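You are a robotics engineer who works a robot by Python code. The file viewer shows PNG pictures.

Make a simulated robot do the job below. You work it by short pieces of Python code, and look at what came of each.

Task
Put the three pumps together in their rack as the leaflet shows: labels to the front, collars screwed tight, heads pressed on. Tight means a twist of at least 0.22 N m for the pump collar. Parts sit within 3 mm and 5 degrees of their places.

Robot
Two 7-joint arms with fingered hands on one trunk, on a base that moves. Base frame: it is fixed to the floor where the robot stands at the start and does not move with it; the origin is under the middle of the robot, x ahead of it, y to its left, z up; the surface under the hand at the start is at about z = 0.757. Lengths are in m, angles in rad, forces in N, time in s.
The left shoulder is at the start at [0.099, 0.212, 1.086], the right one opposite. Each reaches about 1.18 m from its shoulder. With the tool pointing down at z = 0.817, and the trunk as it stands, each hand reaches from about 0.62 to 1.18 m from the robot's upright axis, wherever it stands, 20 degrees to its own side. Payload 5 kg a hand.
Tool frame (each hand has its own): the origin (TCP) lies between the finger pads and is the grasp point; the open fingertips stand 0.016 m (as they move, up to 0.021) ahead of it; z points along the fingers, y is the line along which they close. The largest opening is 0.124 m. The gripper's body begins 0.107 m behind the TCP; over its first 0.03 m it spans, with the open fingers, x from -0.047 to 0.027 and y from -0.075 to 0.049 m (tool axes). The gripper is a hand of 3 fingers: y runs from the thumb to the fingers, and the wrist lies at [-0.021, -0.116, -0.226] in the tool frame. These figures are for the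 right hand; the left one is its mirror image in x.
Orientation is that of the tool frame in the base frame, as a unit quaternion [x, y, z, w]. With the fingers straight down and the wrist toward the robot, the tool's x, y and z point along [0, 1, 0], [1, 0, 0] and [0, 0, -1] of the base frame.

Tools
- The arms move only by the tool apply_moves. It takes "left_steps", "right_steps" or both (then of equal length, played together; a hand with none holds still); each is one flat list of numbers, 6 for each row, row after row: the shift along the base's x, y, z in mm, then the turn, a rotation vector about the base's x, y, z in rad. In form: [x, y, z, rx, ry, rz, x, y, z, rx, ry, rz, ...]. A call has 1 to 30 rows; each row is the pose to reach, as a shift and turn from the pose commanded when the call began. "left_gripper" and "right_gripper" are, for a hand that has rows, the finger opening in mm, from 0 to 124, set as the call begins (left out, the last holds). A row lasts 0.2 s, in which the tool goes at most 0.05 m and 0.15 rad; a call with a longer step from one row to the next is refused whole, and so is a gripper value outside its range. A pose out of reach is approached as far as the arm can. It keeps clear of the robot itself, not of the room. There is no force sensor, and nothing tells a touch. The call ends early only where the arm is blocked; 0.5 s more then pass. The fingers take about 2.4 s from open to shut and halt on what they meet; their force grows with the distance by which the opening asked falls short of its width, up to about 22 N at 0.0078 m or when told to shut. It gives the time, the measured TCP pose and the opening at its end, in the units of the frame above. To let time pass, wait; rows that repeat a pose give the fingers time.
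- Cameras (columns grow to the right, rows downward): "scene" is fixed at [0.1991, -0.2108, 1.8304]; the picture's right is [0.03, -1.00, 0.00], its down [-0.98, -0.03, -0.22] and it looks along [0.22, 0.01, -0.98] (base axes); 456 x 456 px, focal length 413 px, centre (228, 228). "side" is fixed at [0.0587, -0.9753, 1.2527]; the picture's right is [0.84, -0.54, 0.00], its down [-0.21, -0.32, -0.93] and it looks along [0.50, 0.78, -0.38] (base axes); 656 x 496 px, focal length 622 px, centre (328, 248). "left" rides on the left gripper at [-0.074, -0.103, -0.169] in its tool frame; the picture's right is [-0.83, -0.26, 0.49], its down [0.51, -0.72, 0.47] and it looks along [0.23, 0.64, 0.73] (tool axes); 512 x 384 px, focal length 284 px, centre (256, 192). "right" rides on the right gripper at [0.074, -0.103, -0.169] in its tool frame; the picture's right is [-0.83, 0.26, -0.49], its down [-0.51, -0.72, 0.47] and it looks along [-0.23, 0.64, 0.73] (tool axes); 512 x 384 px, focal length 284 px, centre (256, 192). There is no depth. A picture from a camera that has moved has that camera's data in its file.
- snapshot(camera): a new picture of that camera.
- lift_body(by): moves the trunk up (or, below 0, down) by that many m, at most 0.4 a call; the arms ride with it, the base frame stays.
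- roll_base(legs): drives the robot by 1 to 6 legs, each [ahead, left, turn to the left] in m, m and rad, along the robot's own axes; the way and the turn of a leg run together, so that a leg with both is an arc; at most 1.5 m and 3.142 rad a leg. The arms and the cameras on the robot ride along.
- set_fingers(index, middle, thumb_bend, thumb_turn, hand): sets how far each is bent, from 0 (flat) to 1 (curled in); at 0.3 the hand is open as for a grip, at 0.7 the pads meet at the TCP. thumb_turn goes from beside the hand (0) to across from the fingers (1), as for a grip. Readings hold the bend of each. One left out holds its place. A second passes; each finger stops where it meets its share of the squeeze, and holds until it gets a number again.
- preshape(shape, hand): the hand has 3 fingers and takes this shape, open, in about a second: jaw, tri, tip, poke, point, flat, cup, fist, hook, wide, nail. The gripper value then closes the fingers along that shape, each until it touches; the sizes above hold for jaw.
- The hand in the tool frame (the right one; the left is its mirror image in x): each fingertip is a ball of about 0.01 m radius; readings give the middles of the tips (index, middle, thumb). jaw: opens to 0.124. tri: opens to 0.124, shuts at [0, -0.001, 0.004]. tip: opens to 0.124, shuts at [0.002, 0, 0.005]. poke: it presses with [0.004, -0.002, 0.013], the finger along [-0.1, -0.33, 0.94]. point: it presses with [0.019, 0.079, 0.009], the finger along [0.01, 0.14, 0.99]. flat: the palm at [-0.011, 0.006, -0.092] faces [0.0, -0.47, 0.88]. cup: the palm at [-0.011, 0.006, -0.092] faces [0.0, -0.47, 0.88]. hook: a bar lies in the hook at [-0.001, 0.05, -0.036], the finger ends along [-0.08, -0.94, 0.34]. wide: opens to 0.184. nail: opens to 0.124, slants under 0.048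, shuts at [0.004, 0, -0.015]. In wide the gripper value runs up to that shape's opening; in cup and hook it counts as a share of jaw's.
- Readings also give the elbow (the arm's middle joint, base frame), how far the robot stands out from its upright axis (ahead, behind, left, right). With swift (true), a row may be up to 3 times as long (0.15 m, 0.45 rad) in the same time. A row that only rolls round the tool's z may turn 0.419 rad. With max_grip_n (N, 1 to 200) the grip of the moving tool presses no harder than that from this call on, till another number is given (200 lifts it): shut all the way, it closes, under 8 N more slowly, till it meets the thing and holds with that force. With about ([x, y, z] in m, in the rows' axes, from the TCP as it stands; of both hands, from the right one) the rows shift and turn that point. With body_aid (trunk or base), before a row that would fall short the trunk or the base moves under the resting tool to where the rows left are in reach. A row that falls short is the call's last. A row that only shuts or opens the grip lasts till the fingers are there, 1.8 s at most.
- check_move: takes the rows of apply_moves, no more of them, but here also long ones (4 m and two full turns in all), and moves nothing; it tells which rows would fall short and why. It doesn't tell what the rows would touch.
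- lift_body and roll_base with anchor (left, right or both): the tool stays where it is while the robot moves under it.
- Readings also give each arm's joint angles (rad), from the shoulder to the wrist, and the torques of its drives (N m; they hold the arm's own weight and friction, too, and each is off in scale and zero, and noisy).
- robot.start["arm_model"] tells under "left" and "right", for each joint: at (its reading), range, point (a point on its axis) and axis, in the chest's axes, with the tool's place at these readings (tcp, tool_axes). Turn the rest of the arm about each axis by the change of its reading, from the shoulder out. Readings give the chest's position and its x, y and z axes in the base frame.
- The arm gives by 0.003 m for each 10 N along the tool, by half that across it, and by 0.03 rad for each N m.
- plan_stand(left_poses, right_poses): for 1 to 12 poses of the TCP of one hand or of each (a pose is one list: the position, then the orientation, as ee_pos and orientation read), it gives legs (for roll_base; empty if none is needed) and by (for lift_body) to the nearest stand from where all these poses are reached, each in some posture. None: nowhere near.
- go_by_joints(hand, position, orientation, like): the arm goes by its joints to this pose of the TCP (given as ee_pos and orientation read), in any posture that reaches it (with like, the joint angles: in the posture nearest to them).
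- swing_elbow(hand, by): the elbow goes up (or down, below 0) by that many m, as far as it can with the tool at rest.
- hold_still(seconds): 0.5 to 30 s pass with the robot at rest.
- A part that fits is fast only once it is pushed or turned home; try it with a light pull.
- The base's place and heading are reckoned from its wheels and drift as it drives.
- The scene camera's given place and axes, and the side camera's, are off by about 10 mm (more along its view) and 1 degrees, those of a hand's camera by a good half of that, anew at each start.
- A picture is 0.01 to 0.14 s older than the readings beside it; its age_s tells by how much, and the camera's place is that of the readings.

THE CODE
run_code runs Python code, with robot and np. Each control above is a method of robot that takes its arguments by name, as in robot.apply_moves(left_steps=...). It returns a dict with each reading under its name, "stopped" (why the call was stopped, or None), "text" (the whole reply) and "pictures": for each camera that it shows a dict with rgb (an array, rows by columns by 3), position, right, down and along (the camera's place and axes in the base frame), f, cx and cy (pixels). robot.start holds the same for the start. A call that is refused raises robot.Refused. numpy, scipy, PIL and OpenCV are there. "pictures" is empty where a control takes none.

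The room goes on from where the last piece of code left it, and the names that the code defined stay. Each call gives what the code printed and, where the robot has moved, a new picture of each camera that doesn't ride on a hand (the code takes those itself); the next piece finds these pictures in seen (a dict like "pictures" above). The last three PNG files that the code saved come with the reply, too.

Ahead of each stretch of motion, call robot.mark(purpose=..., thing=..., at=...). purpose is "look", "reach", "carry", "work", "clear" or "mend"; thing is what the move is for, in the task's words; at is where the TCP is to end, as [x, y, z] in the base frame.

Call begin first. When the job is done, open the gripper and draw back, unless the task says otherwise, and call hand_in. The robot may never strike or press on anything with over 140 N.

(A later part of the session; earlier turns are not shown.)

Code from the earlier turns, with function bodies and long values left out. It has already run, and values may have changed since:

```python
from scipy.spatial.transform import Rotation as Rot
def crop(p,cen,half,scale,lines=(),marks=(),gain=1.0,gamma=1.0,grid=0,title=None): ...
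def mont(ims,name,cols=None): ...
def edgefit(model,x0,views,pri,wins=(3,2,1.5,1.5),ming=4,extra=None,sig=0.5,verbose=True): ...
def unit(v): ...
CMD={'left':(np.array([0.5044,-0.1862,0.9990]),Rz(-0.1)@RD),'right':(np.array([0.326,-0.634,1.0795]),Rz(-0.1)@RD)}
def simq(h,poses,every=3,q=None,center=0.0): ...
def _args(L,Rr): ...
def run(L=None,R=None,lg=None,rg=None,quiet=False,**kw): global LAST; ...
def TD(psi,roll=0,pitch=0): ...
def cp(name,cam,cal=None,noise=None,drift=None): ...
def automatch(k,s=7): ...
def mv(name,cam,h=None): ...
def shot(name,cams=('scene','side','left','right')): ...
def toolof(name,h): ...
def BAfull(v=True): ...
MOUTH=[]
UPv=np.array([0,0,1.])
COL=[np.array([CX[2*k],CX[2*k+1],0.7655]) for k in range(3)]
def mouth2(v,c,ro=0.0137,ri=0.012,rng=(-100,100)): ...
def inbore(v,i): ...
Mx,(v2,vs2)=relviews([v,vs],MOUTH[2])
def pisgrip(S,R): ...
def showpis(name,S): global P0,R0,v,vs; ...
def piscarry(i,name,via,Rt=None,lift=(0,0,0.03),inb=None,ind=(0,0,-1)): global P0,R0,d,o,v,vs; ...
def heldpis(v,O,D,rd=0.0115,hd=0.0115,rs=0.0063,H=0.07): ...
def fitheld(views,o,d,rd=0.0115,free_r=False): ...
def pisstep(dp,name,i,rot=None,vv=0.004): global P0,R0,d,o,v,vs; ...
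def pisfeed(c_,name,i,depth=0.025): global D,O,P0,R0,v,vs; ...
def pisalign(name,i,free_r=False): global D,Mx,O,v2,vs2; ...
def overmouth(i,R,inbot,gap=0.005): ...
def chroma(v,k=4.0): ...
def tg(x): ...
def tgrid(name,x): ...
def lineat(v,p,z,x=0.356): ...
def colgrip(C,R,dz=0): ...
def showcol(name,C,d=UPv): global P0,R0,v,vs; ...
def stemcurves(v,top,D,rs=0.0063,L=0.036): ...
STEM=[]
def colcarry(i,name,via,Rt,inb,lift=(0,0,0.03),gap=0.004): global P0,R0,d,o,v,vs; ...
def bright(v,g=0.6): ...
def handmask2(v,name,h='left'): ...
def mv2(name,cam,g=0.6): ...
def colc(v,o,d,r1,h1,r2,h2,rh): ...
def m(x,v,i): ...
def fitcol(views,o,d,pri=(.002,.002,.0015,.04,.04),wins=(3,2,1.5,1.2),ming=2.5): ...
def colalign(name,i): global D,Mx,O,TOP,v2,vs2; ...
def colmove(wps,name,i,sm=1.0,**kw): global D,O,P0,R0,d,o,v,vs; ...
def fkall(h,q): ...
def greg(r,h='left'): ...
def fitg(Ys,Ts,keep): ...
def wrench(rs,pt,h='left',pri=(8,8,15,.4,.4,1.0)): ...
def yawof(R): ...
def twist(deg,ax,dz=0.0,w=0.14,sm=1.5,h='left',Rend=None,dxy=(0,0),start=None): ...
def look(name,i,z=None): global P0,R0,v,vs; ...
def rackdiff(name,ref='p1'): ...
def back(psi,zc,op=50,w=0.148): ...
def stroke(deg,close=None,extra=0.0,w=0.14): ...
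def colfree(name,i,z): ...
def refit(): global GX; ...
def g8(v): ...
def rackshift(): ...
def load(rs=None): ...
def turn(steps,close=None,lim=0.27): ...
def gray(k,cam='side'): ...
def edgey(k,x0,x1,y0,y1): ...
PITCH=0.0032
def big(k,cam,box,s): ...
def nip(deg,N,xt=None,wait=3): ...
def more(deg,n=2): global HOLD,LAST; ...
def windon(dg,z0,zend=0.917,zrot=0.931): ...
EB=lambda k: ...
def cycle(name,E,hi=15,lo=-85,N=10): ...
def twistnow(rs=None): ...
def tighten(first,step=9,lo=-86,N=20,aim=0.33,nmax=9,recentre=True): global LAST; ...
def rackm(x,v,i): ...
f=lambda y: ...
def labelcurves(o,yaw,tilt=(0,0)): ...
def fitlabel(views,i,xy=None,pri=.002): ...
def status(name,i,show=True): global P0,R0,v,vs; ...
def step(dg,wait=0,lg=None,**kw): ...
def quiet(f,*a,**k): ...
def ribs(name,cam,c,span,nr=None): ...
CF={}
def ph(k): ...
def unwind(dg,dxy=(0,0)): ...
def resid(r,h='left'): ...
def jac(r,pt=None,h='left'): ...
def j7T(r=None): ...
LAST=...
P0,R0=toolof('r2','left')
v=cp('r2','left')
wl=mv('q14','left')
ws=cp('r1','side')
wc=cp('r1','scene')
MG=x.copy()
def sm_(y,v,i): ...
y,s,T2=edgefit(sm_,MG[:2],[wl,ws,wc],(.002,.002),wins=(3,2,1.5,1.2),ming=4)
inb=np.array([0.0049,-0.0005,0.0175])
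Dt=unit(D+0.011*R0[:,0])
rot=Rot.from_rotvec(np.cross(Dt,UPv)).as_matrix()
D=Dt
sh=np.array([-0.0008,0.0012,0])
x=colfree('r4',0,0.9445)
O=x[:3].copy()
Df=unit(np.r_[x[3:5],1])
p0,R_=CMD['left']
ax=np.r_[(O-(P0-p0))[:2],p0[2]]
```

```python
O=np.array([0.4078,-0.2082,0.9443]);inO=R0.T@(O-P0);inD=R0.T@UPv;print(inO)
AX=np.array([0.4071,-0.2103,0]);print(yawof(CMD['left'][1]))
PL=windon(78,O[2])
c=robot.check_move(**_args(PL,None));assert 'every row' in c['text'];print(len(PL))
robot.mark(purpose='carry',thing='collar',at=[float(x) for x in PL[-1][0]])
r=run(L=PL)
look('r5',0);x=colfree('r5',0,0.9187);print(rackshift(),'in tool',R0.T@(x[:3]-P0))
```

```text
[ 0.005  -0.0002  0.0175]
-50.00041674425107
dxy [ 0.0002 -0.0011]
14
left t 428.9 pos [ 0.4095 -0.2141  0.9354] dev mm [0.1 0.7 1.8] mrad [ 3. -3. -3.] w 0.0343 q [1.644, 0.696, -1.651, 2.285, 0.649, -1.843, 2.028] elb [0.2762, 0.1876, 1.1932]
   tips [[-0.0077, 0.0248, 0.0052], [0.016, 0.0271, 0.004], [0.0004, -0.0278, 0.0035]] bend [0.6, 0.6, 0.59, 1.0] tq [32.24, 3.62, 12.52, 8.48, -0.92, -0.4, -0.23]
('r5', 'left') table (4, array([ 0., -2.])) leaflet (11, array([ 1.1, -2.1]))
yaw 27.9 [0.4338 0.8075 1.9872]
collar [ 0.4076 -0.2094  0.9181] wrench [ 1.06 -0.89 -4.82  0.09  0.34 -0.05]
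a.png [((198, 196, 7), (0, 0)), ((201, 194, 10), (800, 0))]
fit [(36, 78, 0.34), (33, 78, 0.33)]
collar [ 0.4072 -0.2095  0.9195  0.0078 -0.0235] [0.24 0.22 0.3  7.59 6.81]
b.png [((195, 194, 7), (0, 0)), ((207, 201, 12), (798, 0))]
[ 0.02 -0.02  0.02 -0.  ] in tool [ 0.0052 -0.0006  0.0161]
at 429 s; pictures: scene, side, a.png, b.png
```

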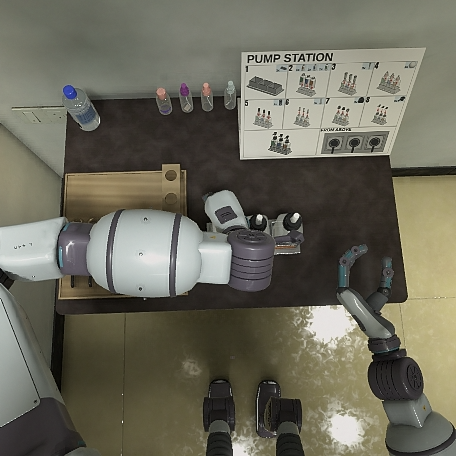

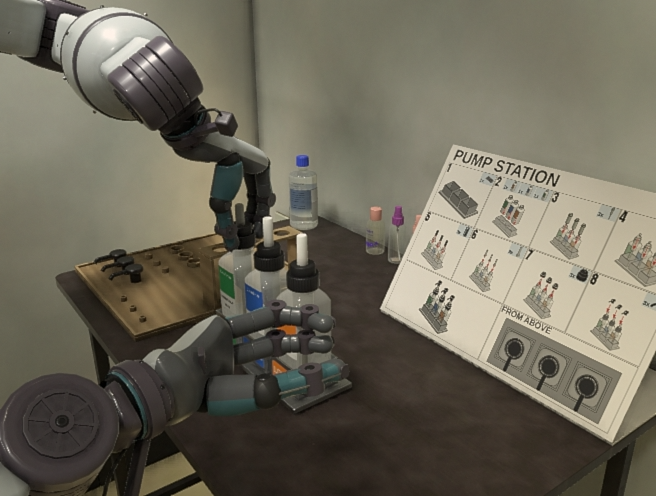

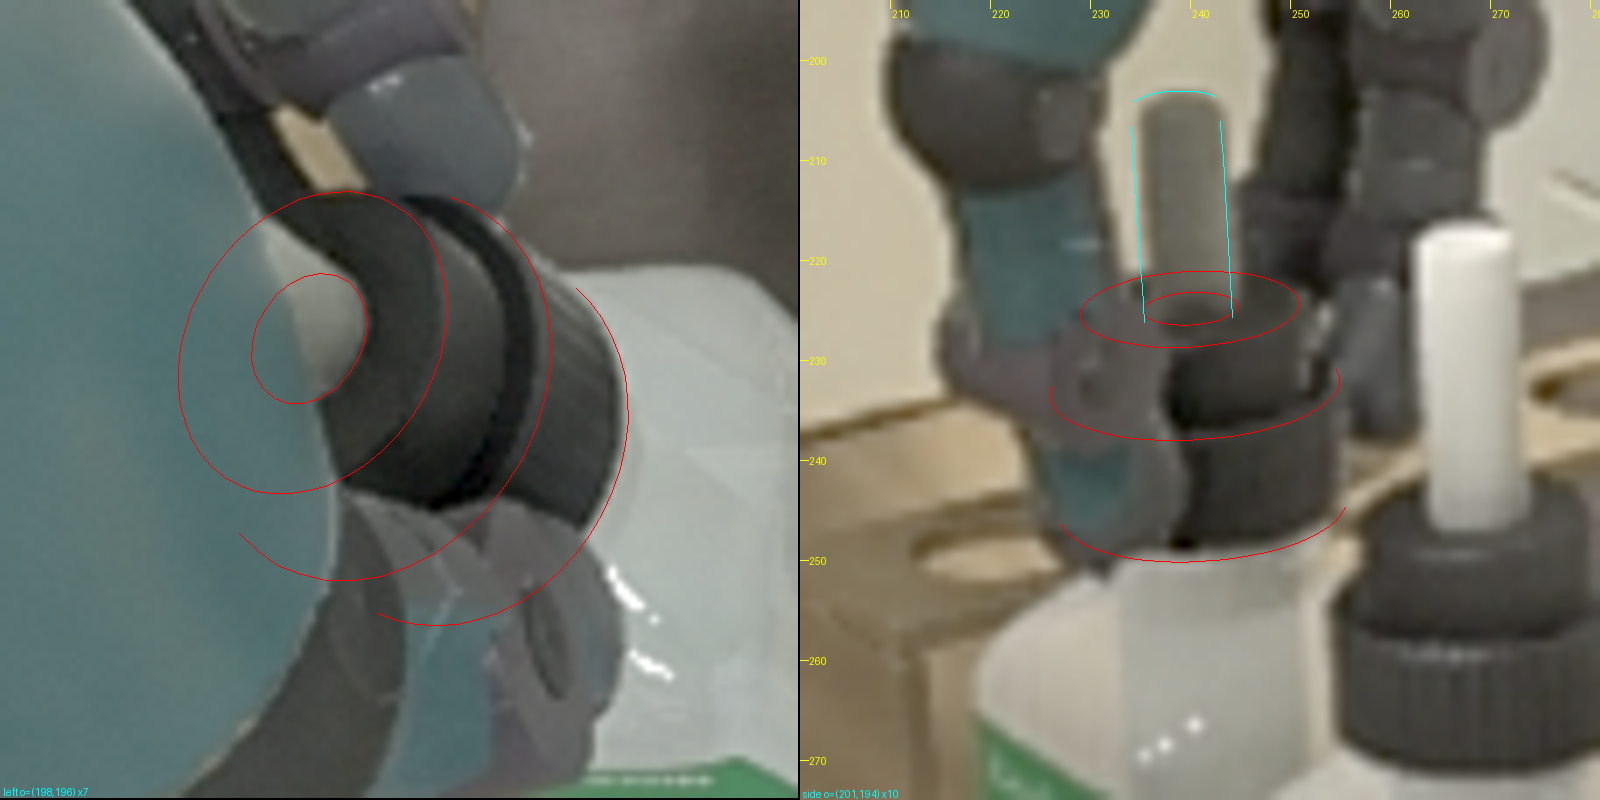

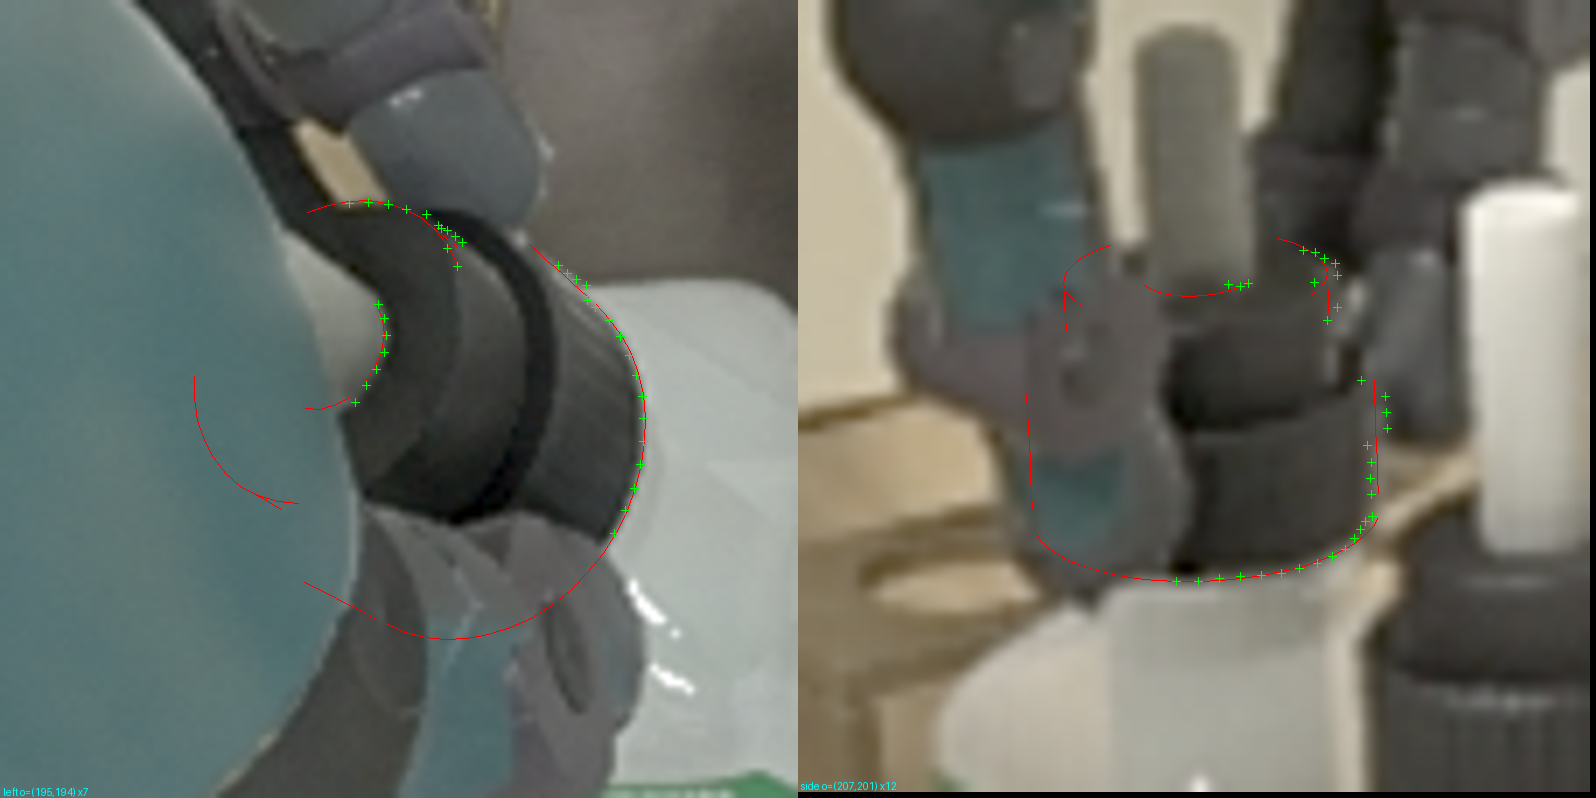

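```python
EG=lambda k:round(float(edgey(k,240,249,244,260).mean()),2)
r=stroke(108,extra=0.001);print(np.round(load()[0],2),rackshift())
look('r6',0);x=colfree('r6',0,0.9175);print('in tool',R0.T@(x[:3]-P0));zc=x[2]
assert zc<0.9188 and not r['stopped']
inO=np.array([0.0035,-0.001,0.017]);inD=np.array([0,0,-1.])
r=back(28,zc+0.0155,op=44);print(r['time_s'],r['stopped'],r['left_joint angles'],r['left_gripper_width'],np.round(load()[0],2))
look('r7',0);x=colfree('r7',0,zc);print('in tool',R0.T@(x[:3]-P0),EG('r5'),EG('r7'))
```

```text
left t 432.3 pos [ 0.402  -0.2106  0.9351] dev mm [-0.1  0.5  3.5] mrad [-0. -2. -0.] w 0.0342 q [1.983, 0.948, -1.99, 2.096, 1.649, -0.597, -0.38] elb [0.2081, 0.2787, 1.3083]
   tips [[-0.0077, 0.0248, 0.0052], [0.0155, 0.0248, 0.0042], [0.0004, -0.0278, 0.0035]] bend [0.6, 0.6, 0.59, 1.0] tq [31.62, -0.08, 13.95, 6.08, 0.11, 0.62, -0.07]
rows 15 took 3.4
[ 0.83 -0.52 -3.76 -0.22  0.3  -0.17] [ 0.01 -0.02  0.   -0.01]
('r6', 'left') table (19, array([-0.2, -2.1])) leaflet (0, None)
yaw -80.0 [0.5228 0.5793 3.4976]
collar [ 0.4076 -0.2097  0.9176] wrench [ 0.83 -0.52 -3.76 -0.22  0.3  -0.17]
a.png [((198, 196, 7), (0, 0)), ((201, 194, 10), (800, 0))]
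fit [(35, 78, 0.09), (37, 78, 0.13)]
collar [ 0.4082 -0.2096  0.9181 -0.0151 -0.0035] [0.13 0.2  0.19 6.04 7.78]
b.png [((195, 195, 7), (0, 0)), ((208, 202, 12), (798, 0))]
in tool [ 0.0057 -0.0003  0.0171]
436.8 None [1.688, 0.703, -1.688, 2.285, 0.684, -1.808, 2.054] 0.0436 [ 0.62 -0.03  1.19  0.05  0.22 -0.03]
('r7', 'left') table (4, array([-0.9, -1.9])) leaflet (9, array([ 0.6, -2.2]))
yaw 28.1 [0.3039 0.9658 0.4701]
collar [ 0.4074 -0.2094  0.917 ] wrench [ 0.62 -0.03  1.19  0.05  0.22 -0.03]
a.png [((200, 196, 7), (0, 0)), ((201, 194, 10), (800, 0))]
fit [(35, 78, 0.28), (39, 78, 0.42)]
collar [ 0.4078 -0.2072  0.9181  0.0114 -0.0197] [0.22 0.2  0.29 7.36 6.54]
b.png [((195, 193, 7), (0, 0)), ((207, 202, 12), (798, 0))]
in tool [0.0052 0.0004 0.0159] 250.67 250.89
at 437 s; pictures: scene, side, a.png, b.png
```

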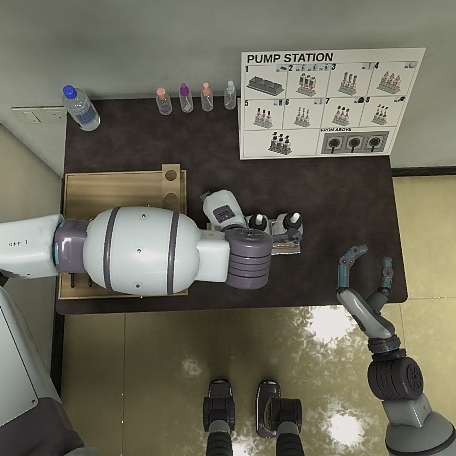

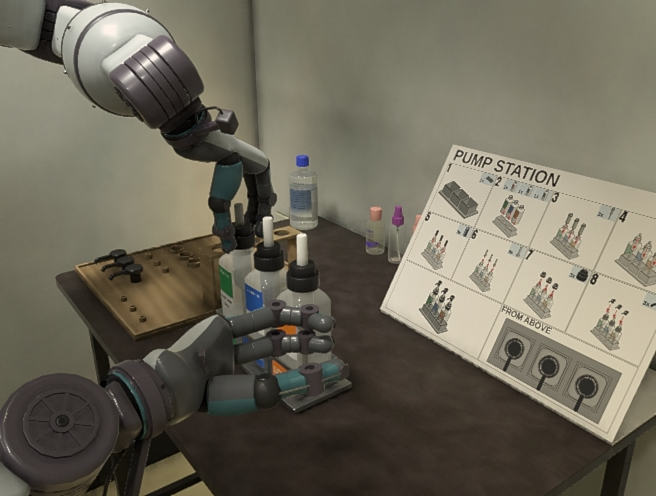

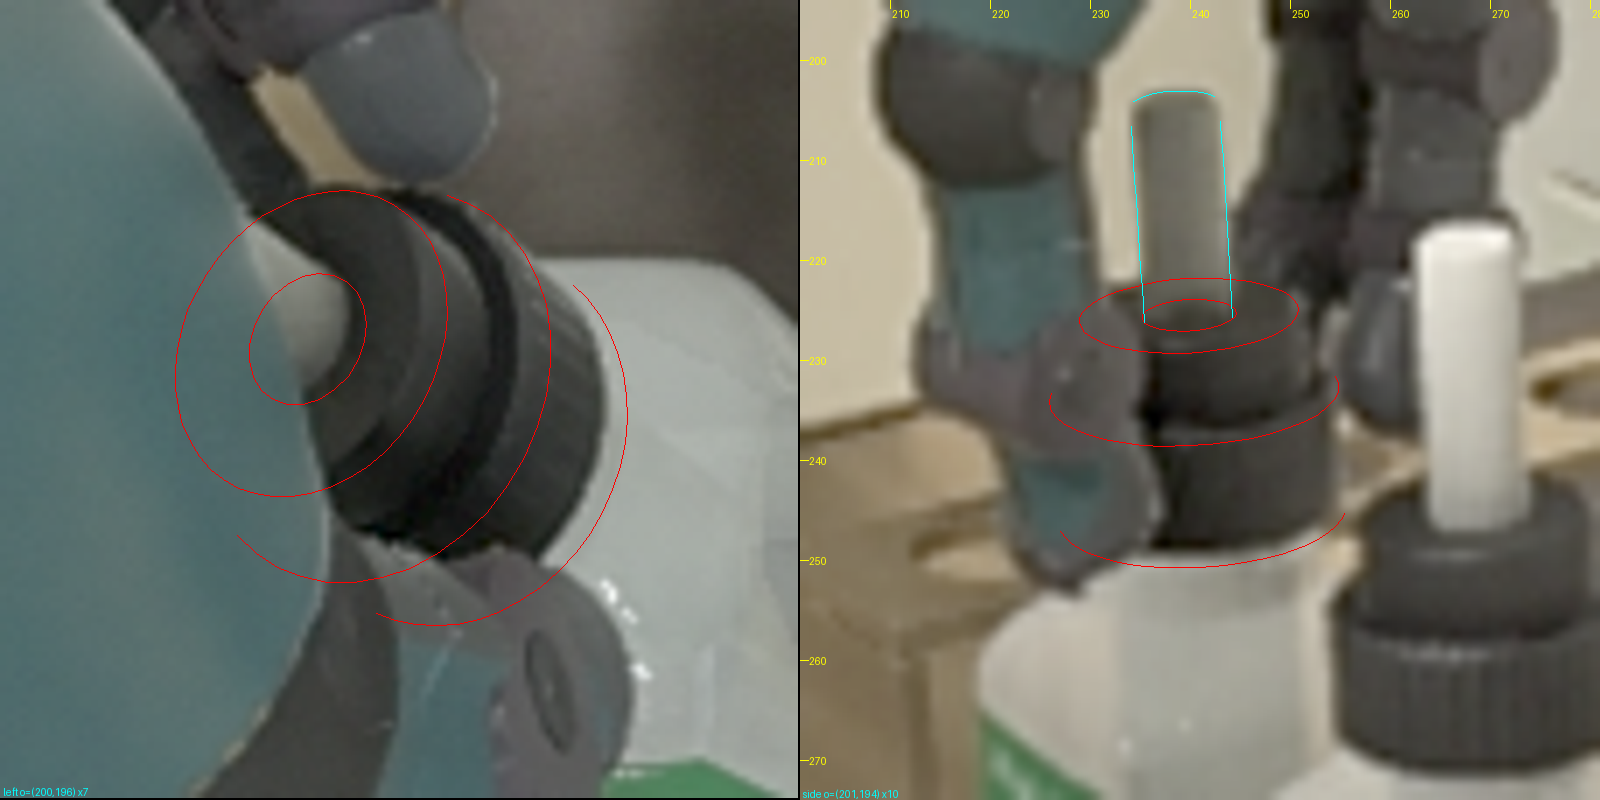

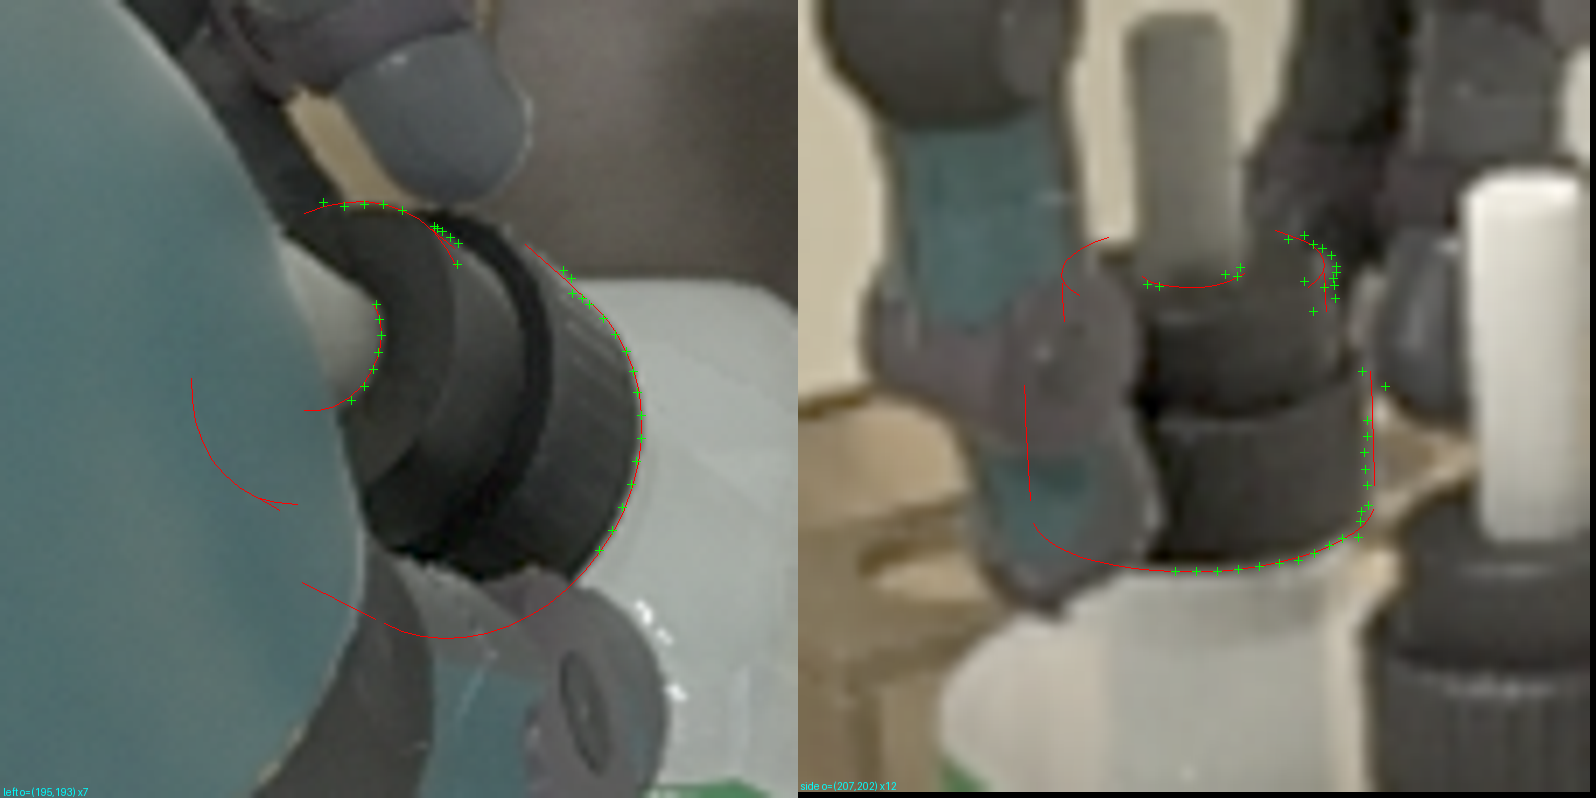

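```python
AX=np.array([0.4072,-0.2085,0])
def cycle2(name,E,hi=28,lo=-80,extra=0.0,lg=0,N=10,dz=0.0):
    p0,R_=CMD['left'];p0=np.r_[AX[:2]-(R_@inO)[:2],p0[2]];a=np.r_[AX[:2],p0[2]];dg=yawof(R_)-lo
    PL=[(p0,R_)]*2+twist(-dg,a,-PITCH*dg/360-extra,start=(p0,R_))
    c=robot.check_move(**_args(PL,None));assert 'every row' in c['text'],c['text']
    robot.mark(purpose='work',thing='collar',at=[float(x) for x in PL[-1][0]])
    r=run(L=PL,lg=lg,max_grip_n=N,quiet=True);w_=load()[0];rk=rackshift();tp=np.array(r['left_fingertips'])
    print('load',np.round(w_,2),'rack',rk,'tips',np.round(tp[:,:2]*1000,1).tolist(),'q',r['left_joint angles'],'elb',r['left_elbow'])
    shot(name+'e',('side','left'));automatch((name+'e','left'));BAfull(None);x=quiet(colfree,name+'e',0,CMD['left'][0][2]-0.016);P_,Rt=toolof(name+'e','left');print('   collar',x[:3],'in tool',Rt.T@(x[:3]-P_))
    if r['stopped'] or w_[5]<-0.5 or np.abs(rk).max()>0.6 or tp[0,1]<0.021 or np.hypot(*w_[:2])>5:print('HALT');return None
    r=back(hi,x[2]+0.0155+dz,op=44)
    if r['stopped']:return None
    shot(name,('side',));print(name,'t',r['time_s'],'edge',E(name),'q',r['left_joint angles']);return x
x=cycle2('r80',EG,extra=0.001)
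if x is not None:x=cycle2('r81',EG)
look('r8',0);x=colfree('r8',0,CMD['left'][0][2]-0.0155);print('in tool',R0.T@(x[:3]-P0))
```

```text
load [ 0.5   1.06  0.89 -0.2   0.16 -0.14] rack [ 0.03 -0.02  0.01  0.01] tips [[-7.3, 25.4], [16.3, 25.9], [-0.2, -29.1]] q [2.018, 0.934, -2.021, 2.096, 1.649, -0.593, -0.368] elb [0.2147, 0.2755, 1.3176]
('r80e', 'left') table (19, array([ 0.3, -0.6])) leaflet (0, None)
   collar [ 0.4087 -0.2091  0.9171] in tool [ 0.0041 -0.      0.0164]
r80 t 445.1 edge 251.51 q [1.719, 0.709, -1.723, 2.288, 0.693, -1.782, 2.07]
load [ 0.33  1.74  1.09 -0.11  0.08 -0.02] rack [ 0.01 -0.02  0.03  0.02] tips [[-7.9, 23.6], [16.0, 24.8], [0.5, -29.9]] q [2.061, 0.922, -2.072, 2.093, 1.684, -0.569, -0.384] elb [0.2156, 0.2729, 1.324]
('r81e', 'left') table (18, array([-1. , -1.2])) leaflet (1, array([-0.1, -3.6]))
   collar [ 0.409  -0.2072  0.9155] in tool [ 0.0048 -0.0015  0.0175]
r81 t 453.9 edge 252.14 q [1.754, 0.703, -1.759, 2.286, 0.709, -1.768, 2.094]
('r8', 'left') table (4, array([-1.2, -1.1])) leaflet (9, array([ 0.2, -1.5]))
yaw 28.2 [1.0432 1.0564 0.8959]
collar [ 0.4083 -0.2075  0.9149] wrench [ 0.08 -0.12 -0.48  0.1  -0.01  0.07]
a.png [((200, 196, 7), (0, 0)), ((201, 194, 10), (800, 0))]
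fit [(37, 78, 0.17), (42, 78, 0.26)]
collar [ 0.4073 -0.2075  0.9157  0.0081 -0.0179] [0.2  0.19 0.26 7.1  6.58]
b.png [((197, 195, 7), (0, 0)), ((207, 203, 12), (798, 0))]
in tool [ 0.004  -0.0019  0.0162]
at 454 s; pictures: scene, side, a.png, b.png
```

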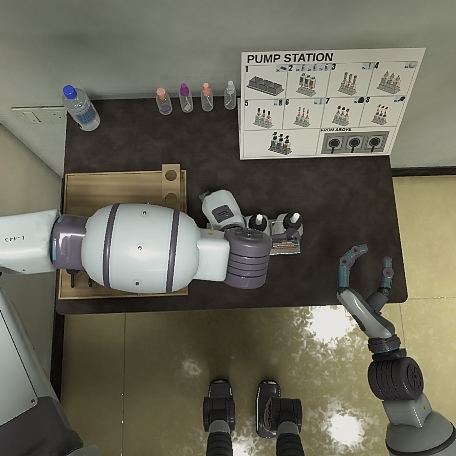

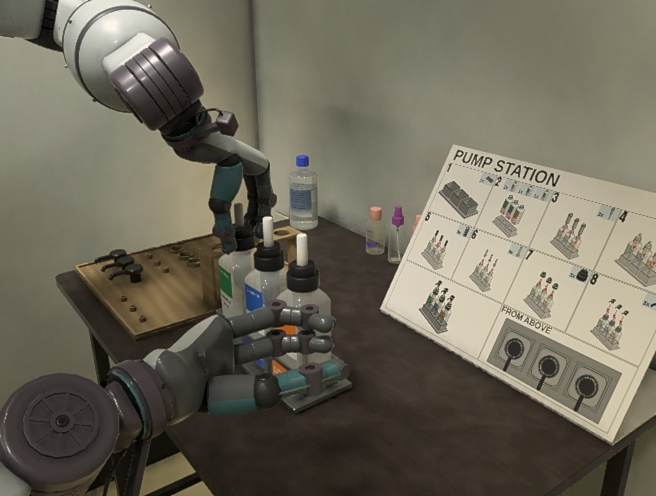

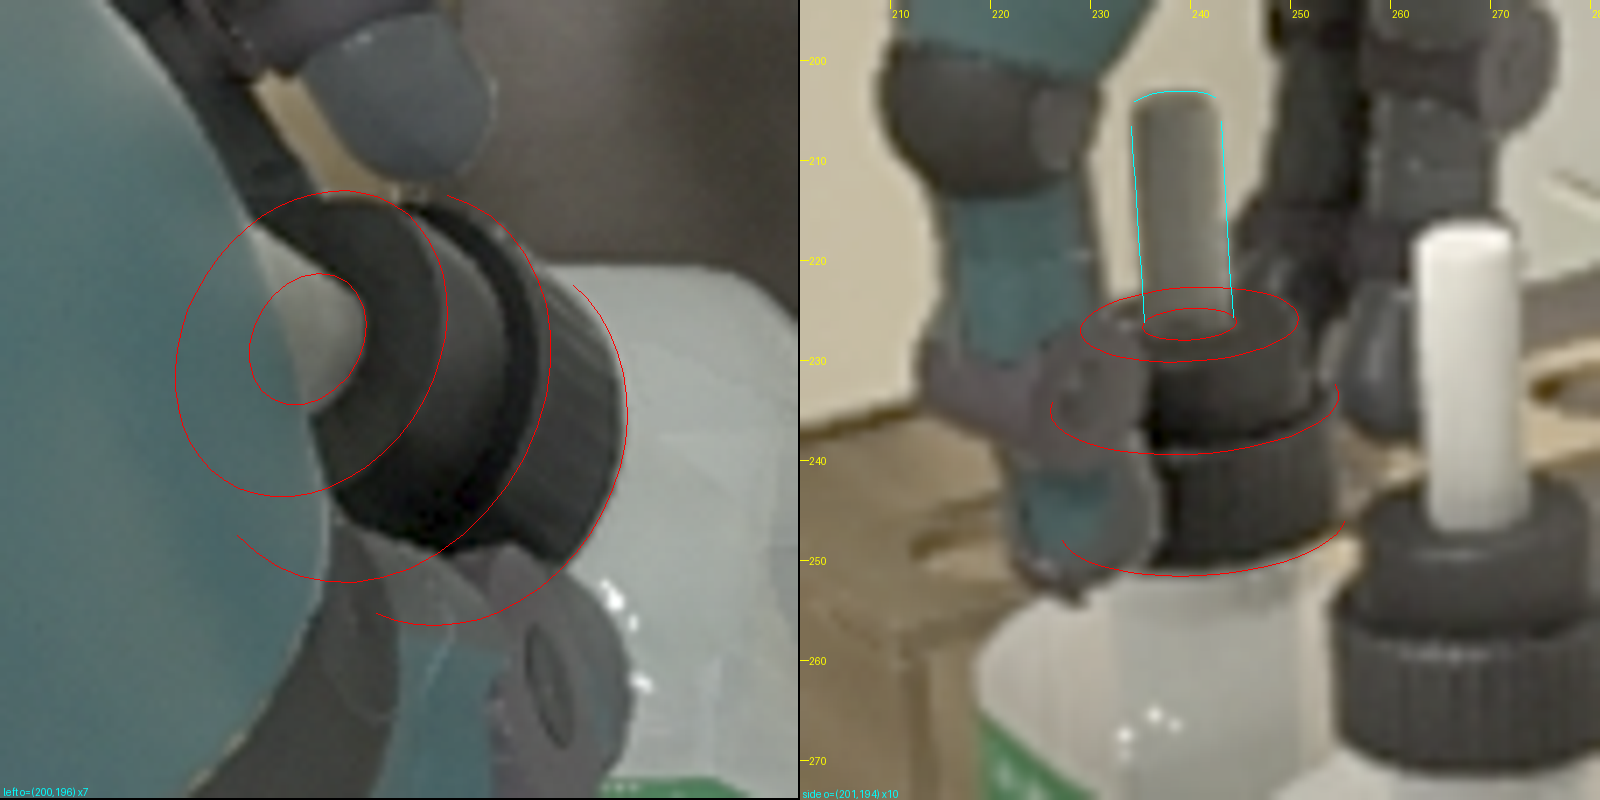

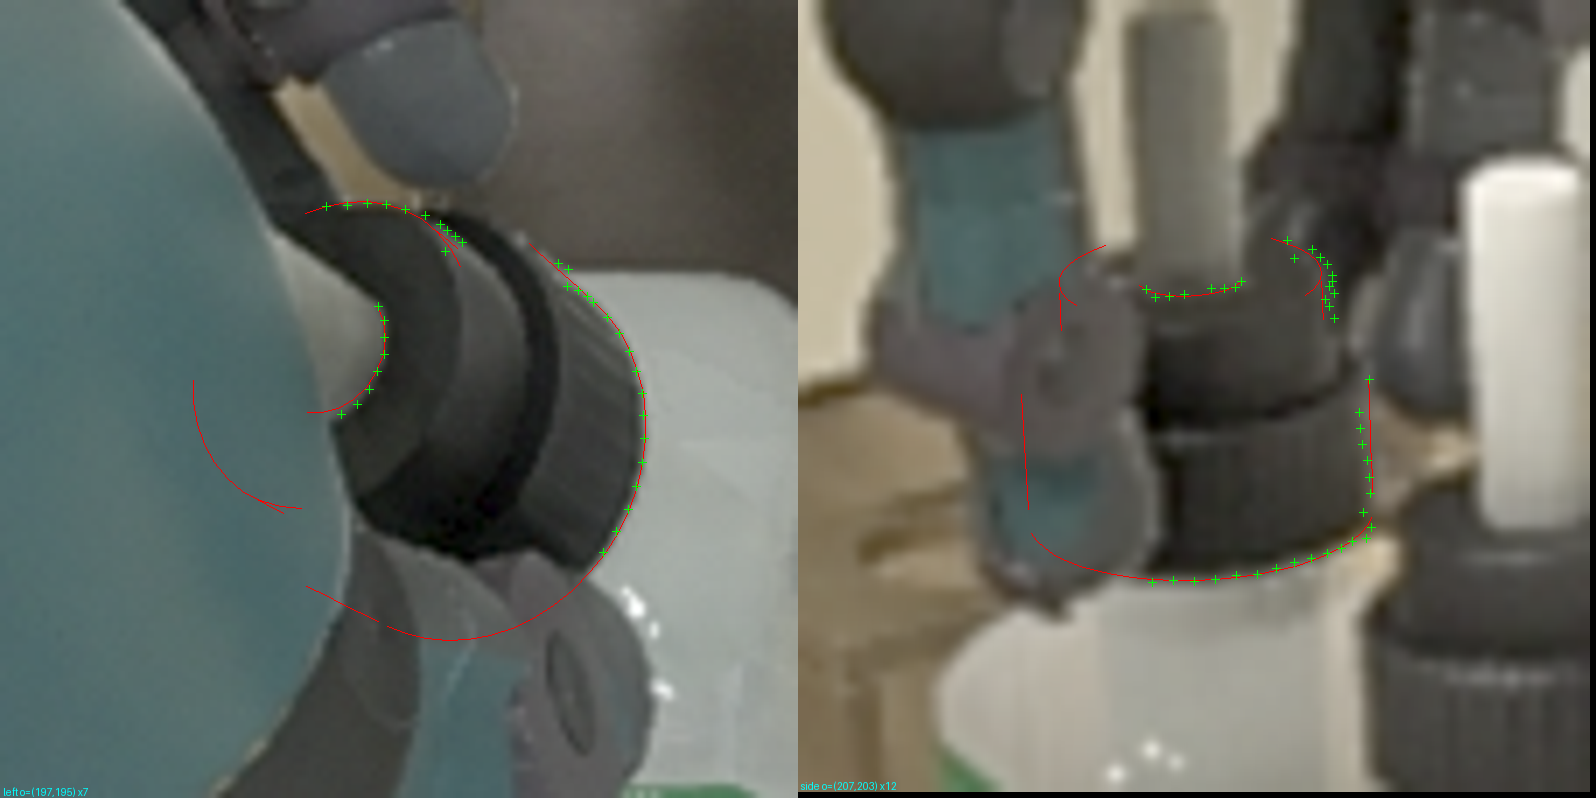

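```python
for k in range(4):
    x=cycle2('r9%d'%k,EG)
    if x is None or x[2]<0.9125:break
look('r9',0);x=colfree('r9',0,CMD['left'][0][2]-0.0155);print('in tool',R0.T@(x[:3]-P0))
```

```text
load [ 0.59  0.54  2.58  0.    0.25 -0.23] rack [ 0.01 -0.02  0.08  0.05] tips [[-8.3, 25.1], [16.0, 26.4], [1.2, -27.7]] q [2.11, 0.902, -2.143, 2.093, 1.7, -0.518, -0.389] elb [0.2196, 0.2644, 1.3431]
('r90e', 'left') table (17, array([-0.6, -1.8])) leaflet (0, None)
   collar [ 0.4094 -0.2096  0.9154] in tool [0.0042 0.0005 0.0156]
r90 t 462.8 edge 252.72 q [1.765, 0.702, -1.782, 2.286, 0.707, -1.754, 2.103]
load [ 0.69 -0.11  1.69  0.05  0.15 -0.18] rack [ 0.01 -0.02  0.05  0.03] tips [[-9.4, 24.7], [16.1, 25.6], [-0.3, -28.0]] q [2.094, 0.908, -2.122, 2.093, 1.695, -0.534, -0.387] elb [0.2214, 0.2677, 1.337]
('r91e', 'left') table (17, array([-0.9, -1.7])) leaflet (1, array([-0.6, -4.2]))
   collar [ 0.4082 -0.2089  0.9136] in tool [ 0.0035 -0.0004  0.017 ]
r91 t 471.8 edge 253.43 q [1.754, 0.702, -1.773, 2.281, 0.71, -1.756, 2.096]
load [ 0.62 -0.71  0.98  0.03  0.25 -0.29] rack [ 0.01 -0.02  0.03  0.  ] tips [[-7.8, 24.9], [16.0, 25.6], [-0.1, -29.0]] q [2.103, 0.909, -2.126, 2.098, 1.688, -0.529, -0.384] elb [0.2201, 0.2693, 1.3347]
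('r92e', 'left') table (18, array([-0.5, -1.9])) leaflet (1, array([-0.8, -5.9]))
   collar [ 0.4093 -0.2089  0.9123] in tool [0.0043 0.     0.0165]
r92 t 480.4 edge 253.96 q [1.765, 0.698, -1.778, 2.283, 0.71, -1.761, 2.107]
('r9', 'left') table (4, array([-0.6, -1.7])) leaflet (9, array([ 0.9, -1.9]))
yaw 28.3 [0.7875 0.6456 1.5551]
collar [ 0.408  -0.2079  0.9123] wrench [ 0.11 -0.16 -1.42 -0.   -0.12  0.05]
a.png [((200, 196, 7), (0, 0)), ((201, 194, 10), (800, 0))]
fit [(36, 78, 0.18), (41, 78, 0.28)]
collar [ 0.4071 -0.2073  0.9122  0.0118 -0.0176] [0.2  0.19 0.26 7.13 6.61]
b.png [((197, 196, 7), (0, 0)), ((207, 205, 12), (798, 0))]
in tool [ 0.0045 -0.0016  0.0171]
at 480 s; pictures: scene, side, a.png, b.png
```

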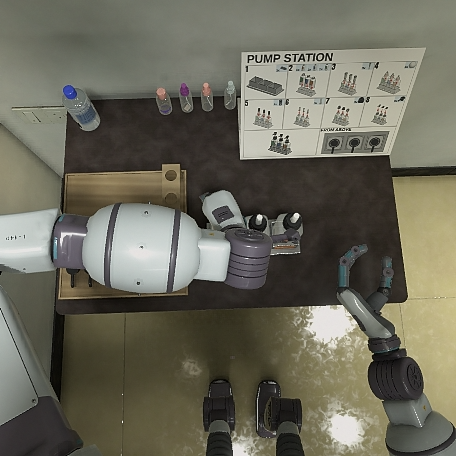

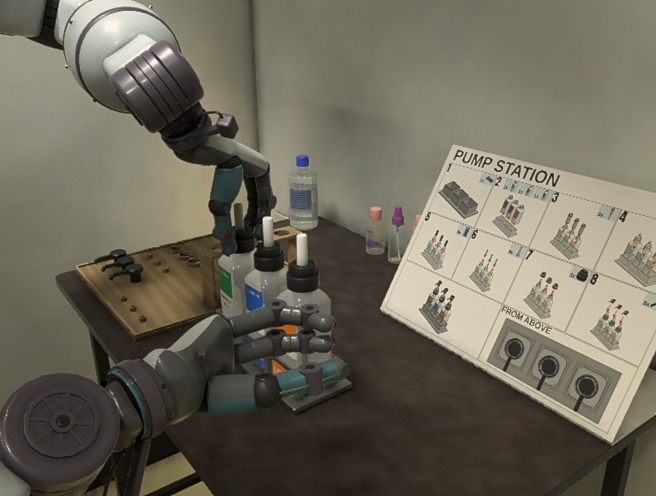

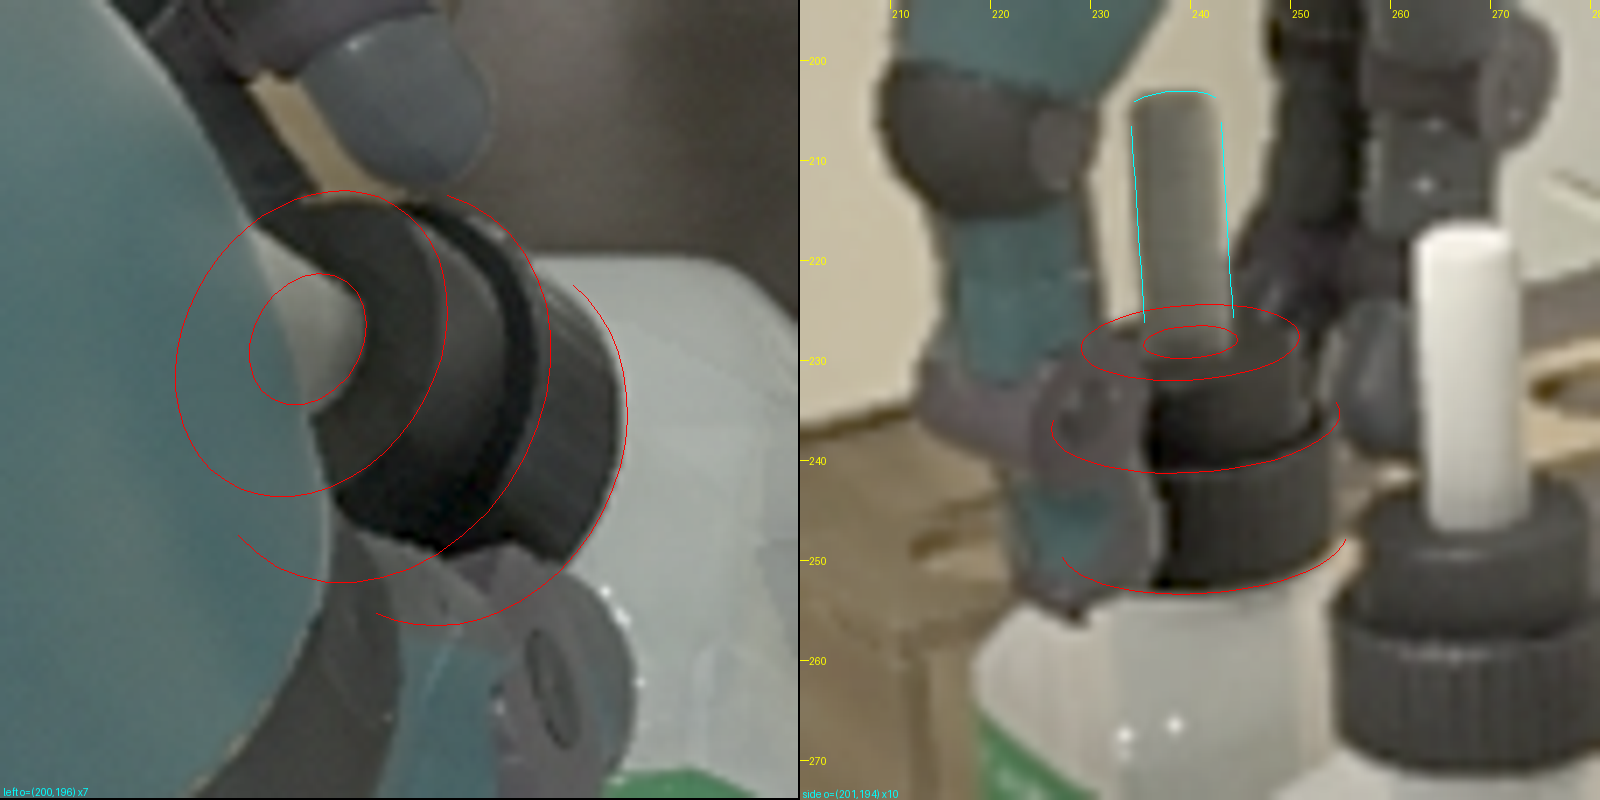

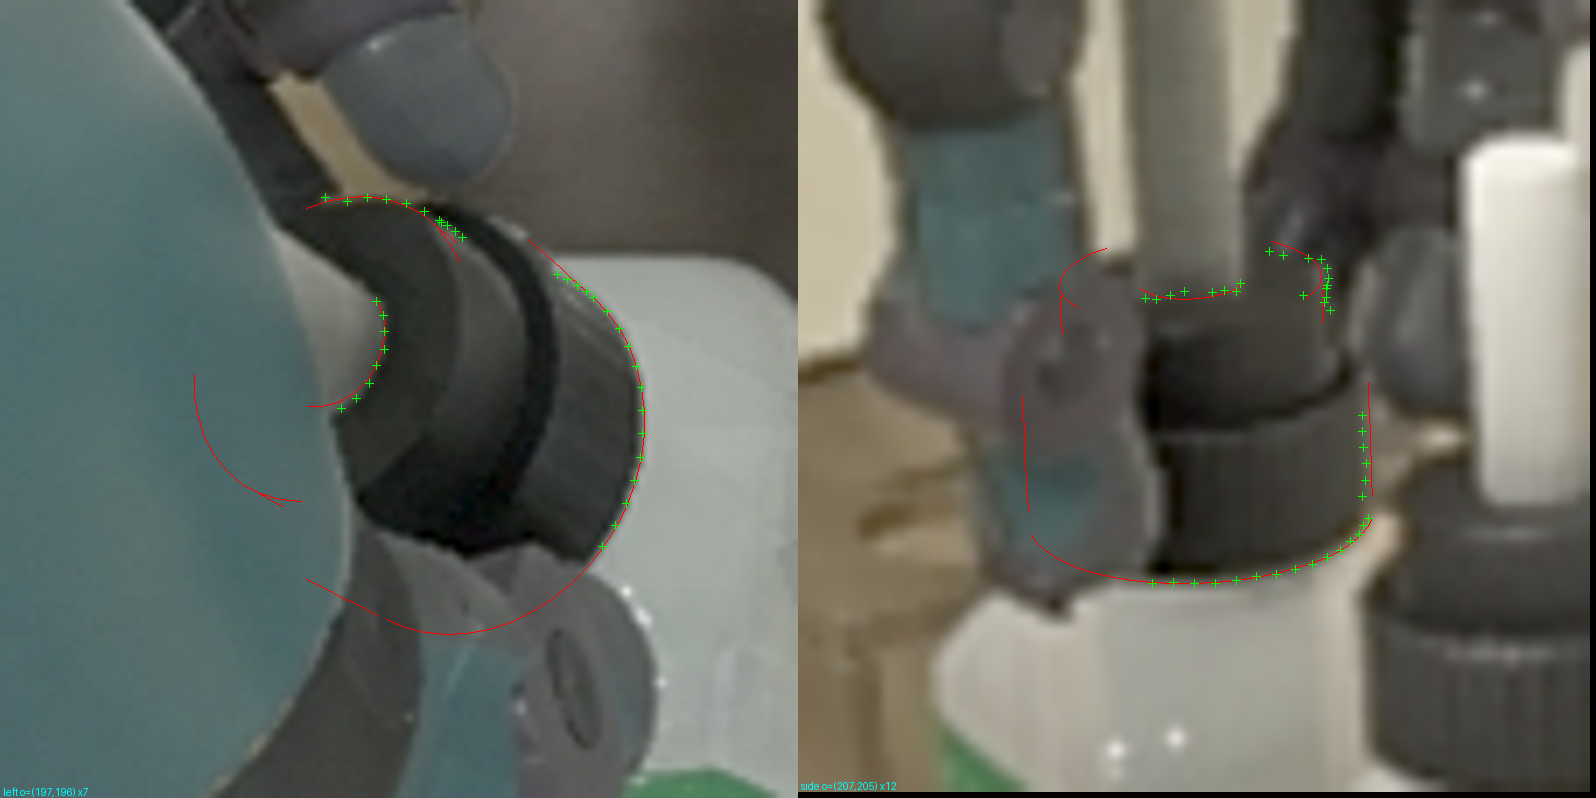

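```python
PITCH=0.0036;AX=np.array([0.4070,-0.2084,0]);inO=np.array([0.002,-0.001,0.016]);MOUTH[0]=np.array([0.4078,-0.2080,0.9395])
def status2(name,i,z):
    global P0,R0
    T_,w_,dv=twistnow();tp=np.array(LAST['left_fingertips'])
    shot(name,('side','left'));quiet(automatch,(name,'left'));BAfull(None);P0,R0=toolof(name,'left')
    x=quiet(colfree,name,i,z);CF[name]=x[:3];xt=R0.T@(x[:3]-P0)
    a=ribs(name,'side',x[:3],(-40,20),36);b=ribs(name,'left',x[:3],(5,60),36)
    print('t',LAST['time_s'],'yaw',round(yawof(CMD['left'][1]),1),'T',round(T_,2),'j7',round(j7T(),2),'dev',round(dv*1000,1),'load',np.round(w_,2),'rack',rackshift(),'tips',np.round(tp[:,:2]*1000,1).tolist())
    print('    collar',x[:3],'in tool',np.round(xt*1000,1),'ribs',a[1:],b[1:]);return T_,xt,x
p0,R_=CMD['left'];p0=np.r_[AX[:2]-(R_@inO)[:2],p0[2]];a=np.r_[AX[:2],p0[2]]
PL=[(p0,R_)]*2+twist(-78,a,-PITCH*78/360,start=(p0,R_))
robot.mark(purpose='work',thing='collar',at=[float(x) for x in PL[-1][0]])
r=run(L=PL,lg=29,max_grip_n=12,quiet=True)
T_,xt,x=status2('s1x',0,0.9117)
if T_<0.2 and abs(xt[0]-0.002)<0.003:
    x0_=xt[0];r=step(15);T_,xt,x=status2('s2x',0,0.9116)
    if T_<0.2 and xt[0]-x0_<0.0015:
        r=step(15);T_,xt,x=status2('s3x',0,0.9114)
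```

```text
t 483.5 yaw -50.0 T 0.04 j7 0.0 dev 2.3 load [ 1.29 -0.75  0.12  0.07  0.25 -0.11] rack [ 0.02 -0.02  0.05  0.02] tips [[-9.1, 24.8], [16.0, 26.0], [-0.5, -27.2]]
    collar [ 0.4092 -0.2076  0.9111] in tool [ 3.2  0.1 16.5] ribs (np.float64(0.033), np.float64(7.78)) (np.float64(0.011), np.float64(5.59))
t 484.5 yaw -65.0 T 0.04 j7 0.03 dev 5.1 load [ 0.79  0.03  2.54  0.27  0.1  -0.02] rack [ 0.02 -0.02  0.02  0.02] tips [[-9.1, 24.8], [15.5, 24.5], [-1.7, -27.6]]
    collar [ 0.4091 -0.2081  0.9112] in tool [ 2.5 -0.1 16.3] ribs (np.float64(0.037), np.float64(5.59)) (np.float64(0.016), np.float64(3.97))
t 485.6 yaw -80.0 T 0.07 j7 0.37 dev 3.7 load [ 1.9   1.23  2.4   0.04 -0.21 -0.11] rack [ 0.02 -0.02  0.04  0.02] tips [[-9.1, 24.8], [15.5, 26.0], [-3.0, -26.9]]
    collar [ 0.4091 -0.2079  0.9111] in tool [ 4.4 -0.  16.3] ribs (np.float64(0.027), np.float64(0.8)) (np.float64(0.022), np.float64(7.59))
at 486 s; pictures: scene, side, b.png
```

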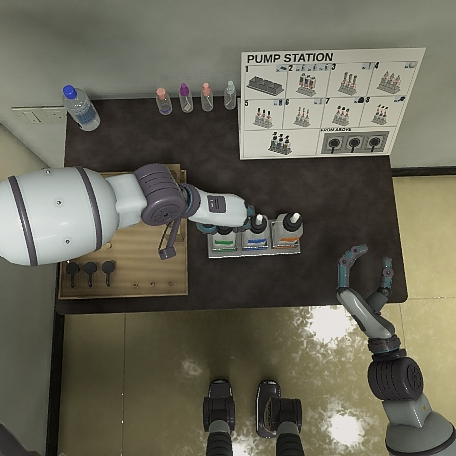

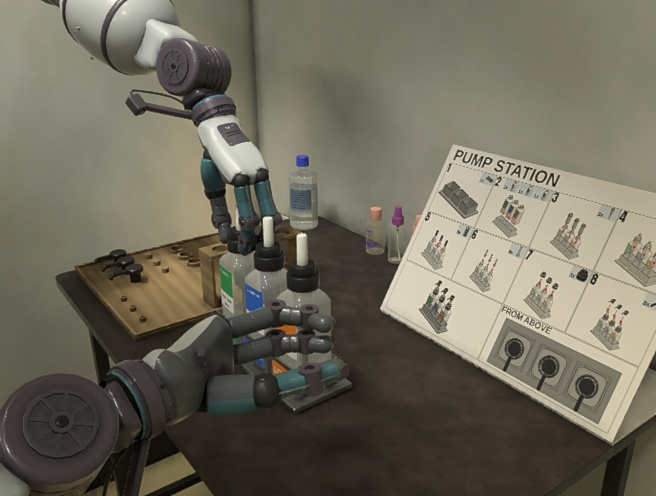

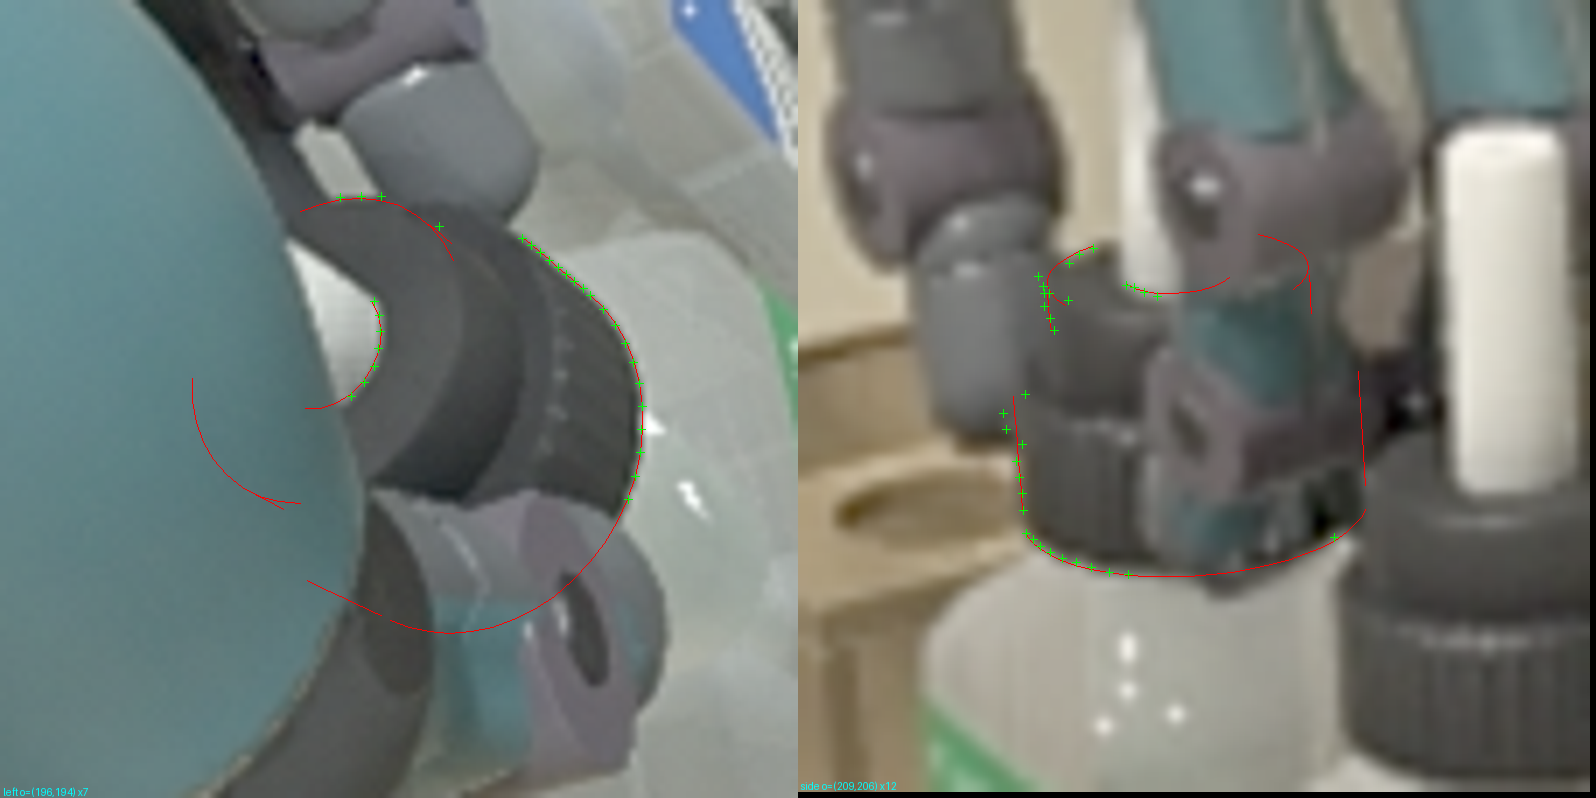

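```python
AX=np.array([0.4077,-0.2086,0]);inO=np.array([-0.0002,-0.0005,0.016])
r=back(-42,0.9259,op=42);print(np.round(resid(r),2))
T_,xt,x=status2('s4x',0,0.911);fitlabel([mv('s4x','left')],0)
```

```text
[ 1.3   0.09 -0.18  0.4  -0.09 -0.04 -0.  ]
t 488.4 yaw -42.0 T -0.08 j7 0.0 dev 0.9 load [-0.81  0.47  1.52  0.06 -0.16  0.09] rack [ 0.01 -0.02  0.08  0.04] tips [[-9.4, 28.5], [16.0, 30.0], [-2.5, -32.2]]
    collar [ 0.408  -0.2095  0.911 ] in tool [-1.5 -0.3 15.8] ribs (np.float64(0.03), np.float64(2.41)) (np.float64(0.011), np.float64(9.88))
fit [(48, 48, 0.22)]
0 off [ 2.3 -1.4  0.3] yaw 1.5 rel rack -3.2 +- 0.5
at 488 s; pictures: scene, side, b.png
```

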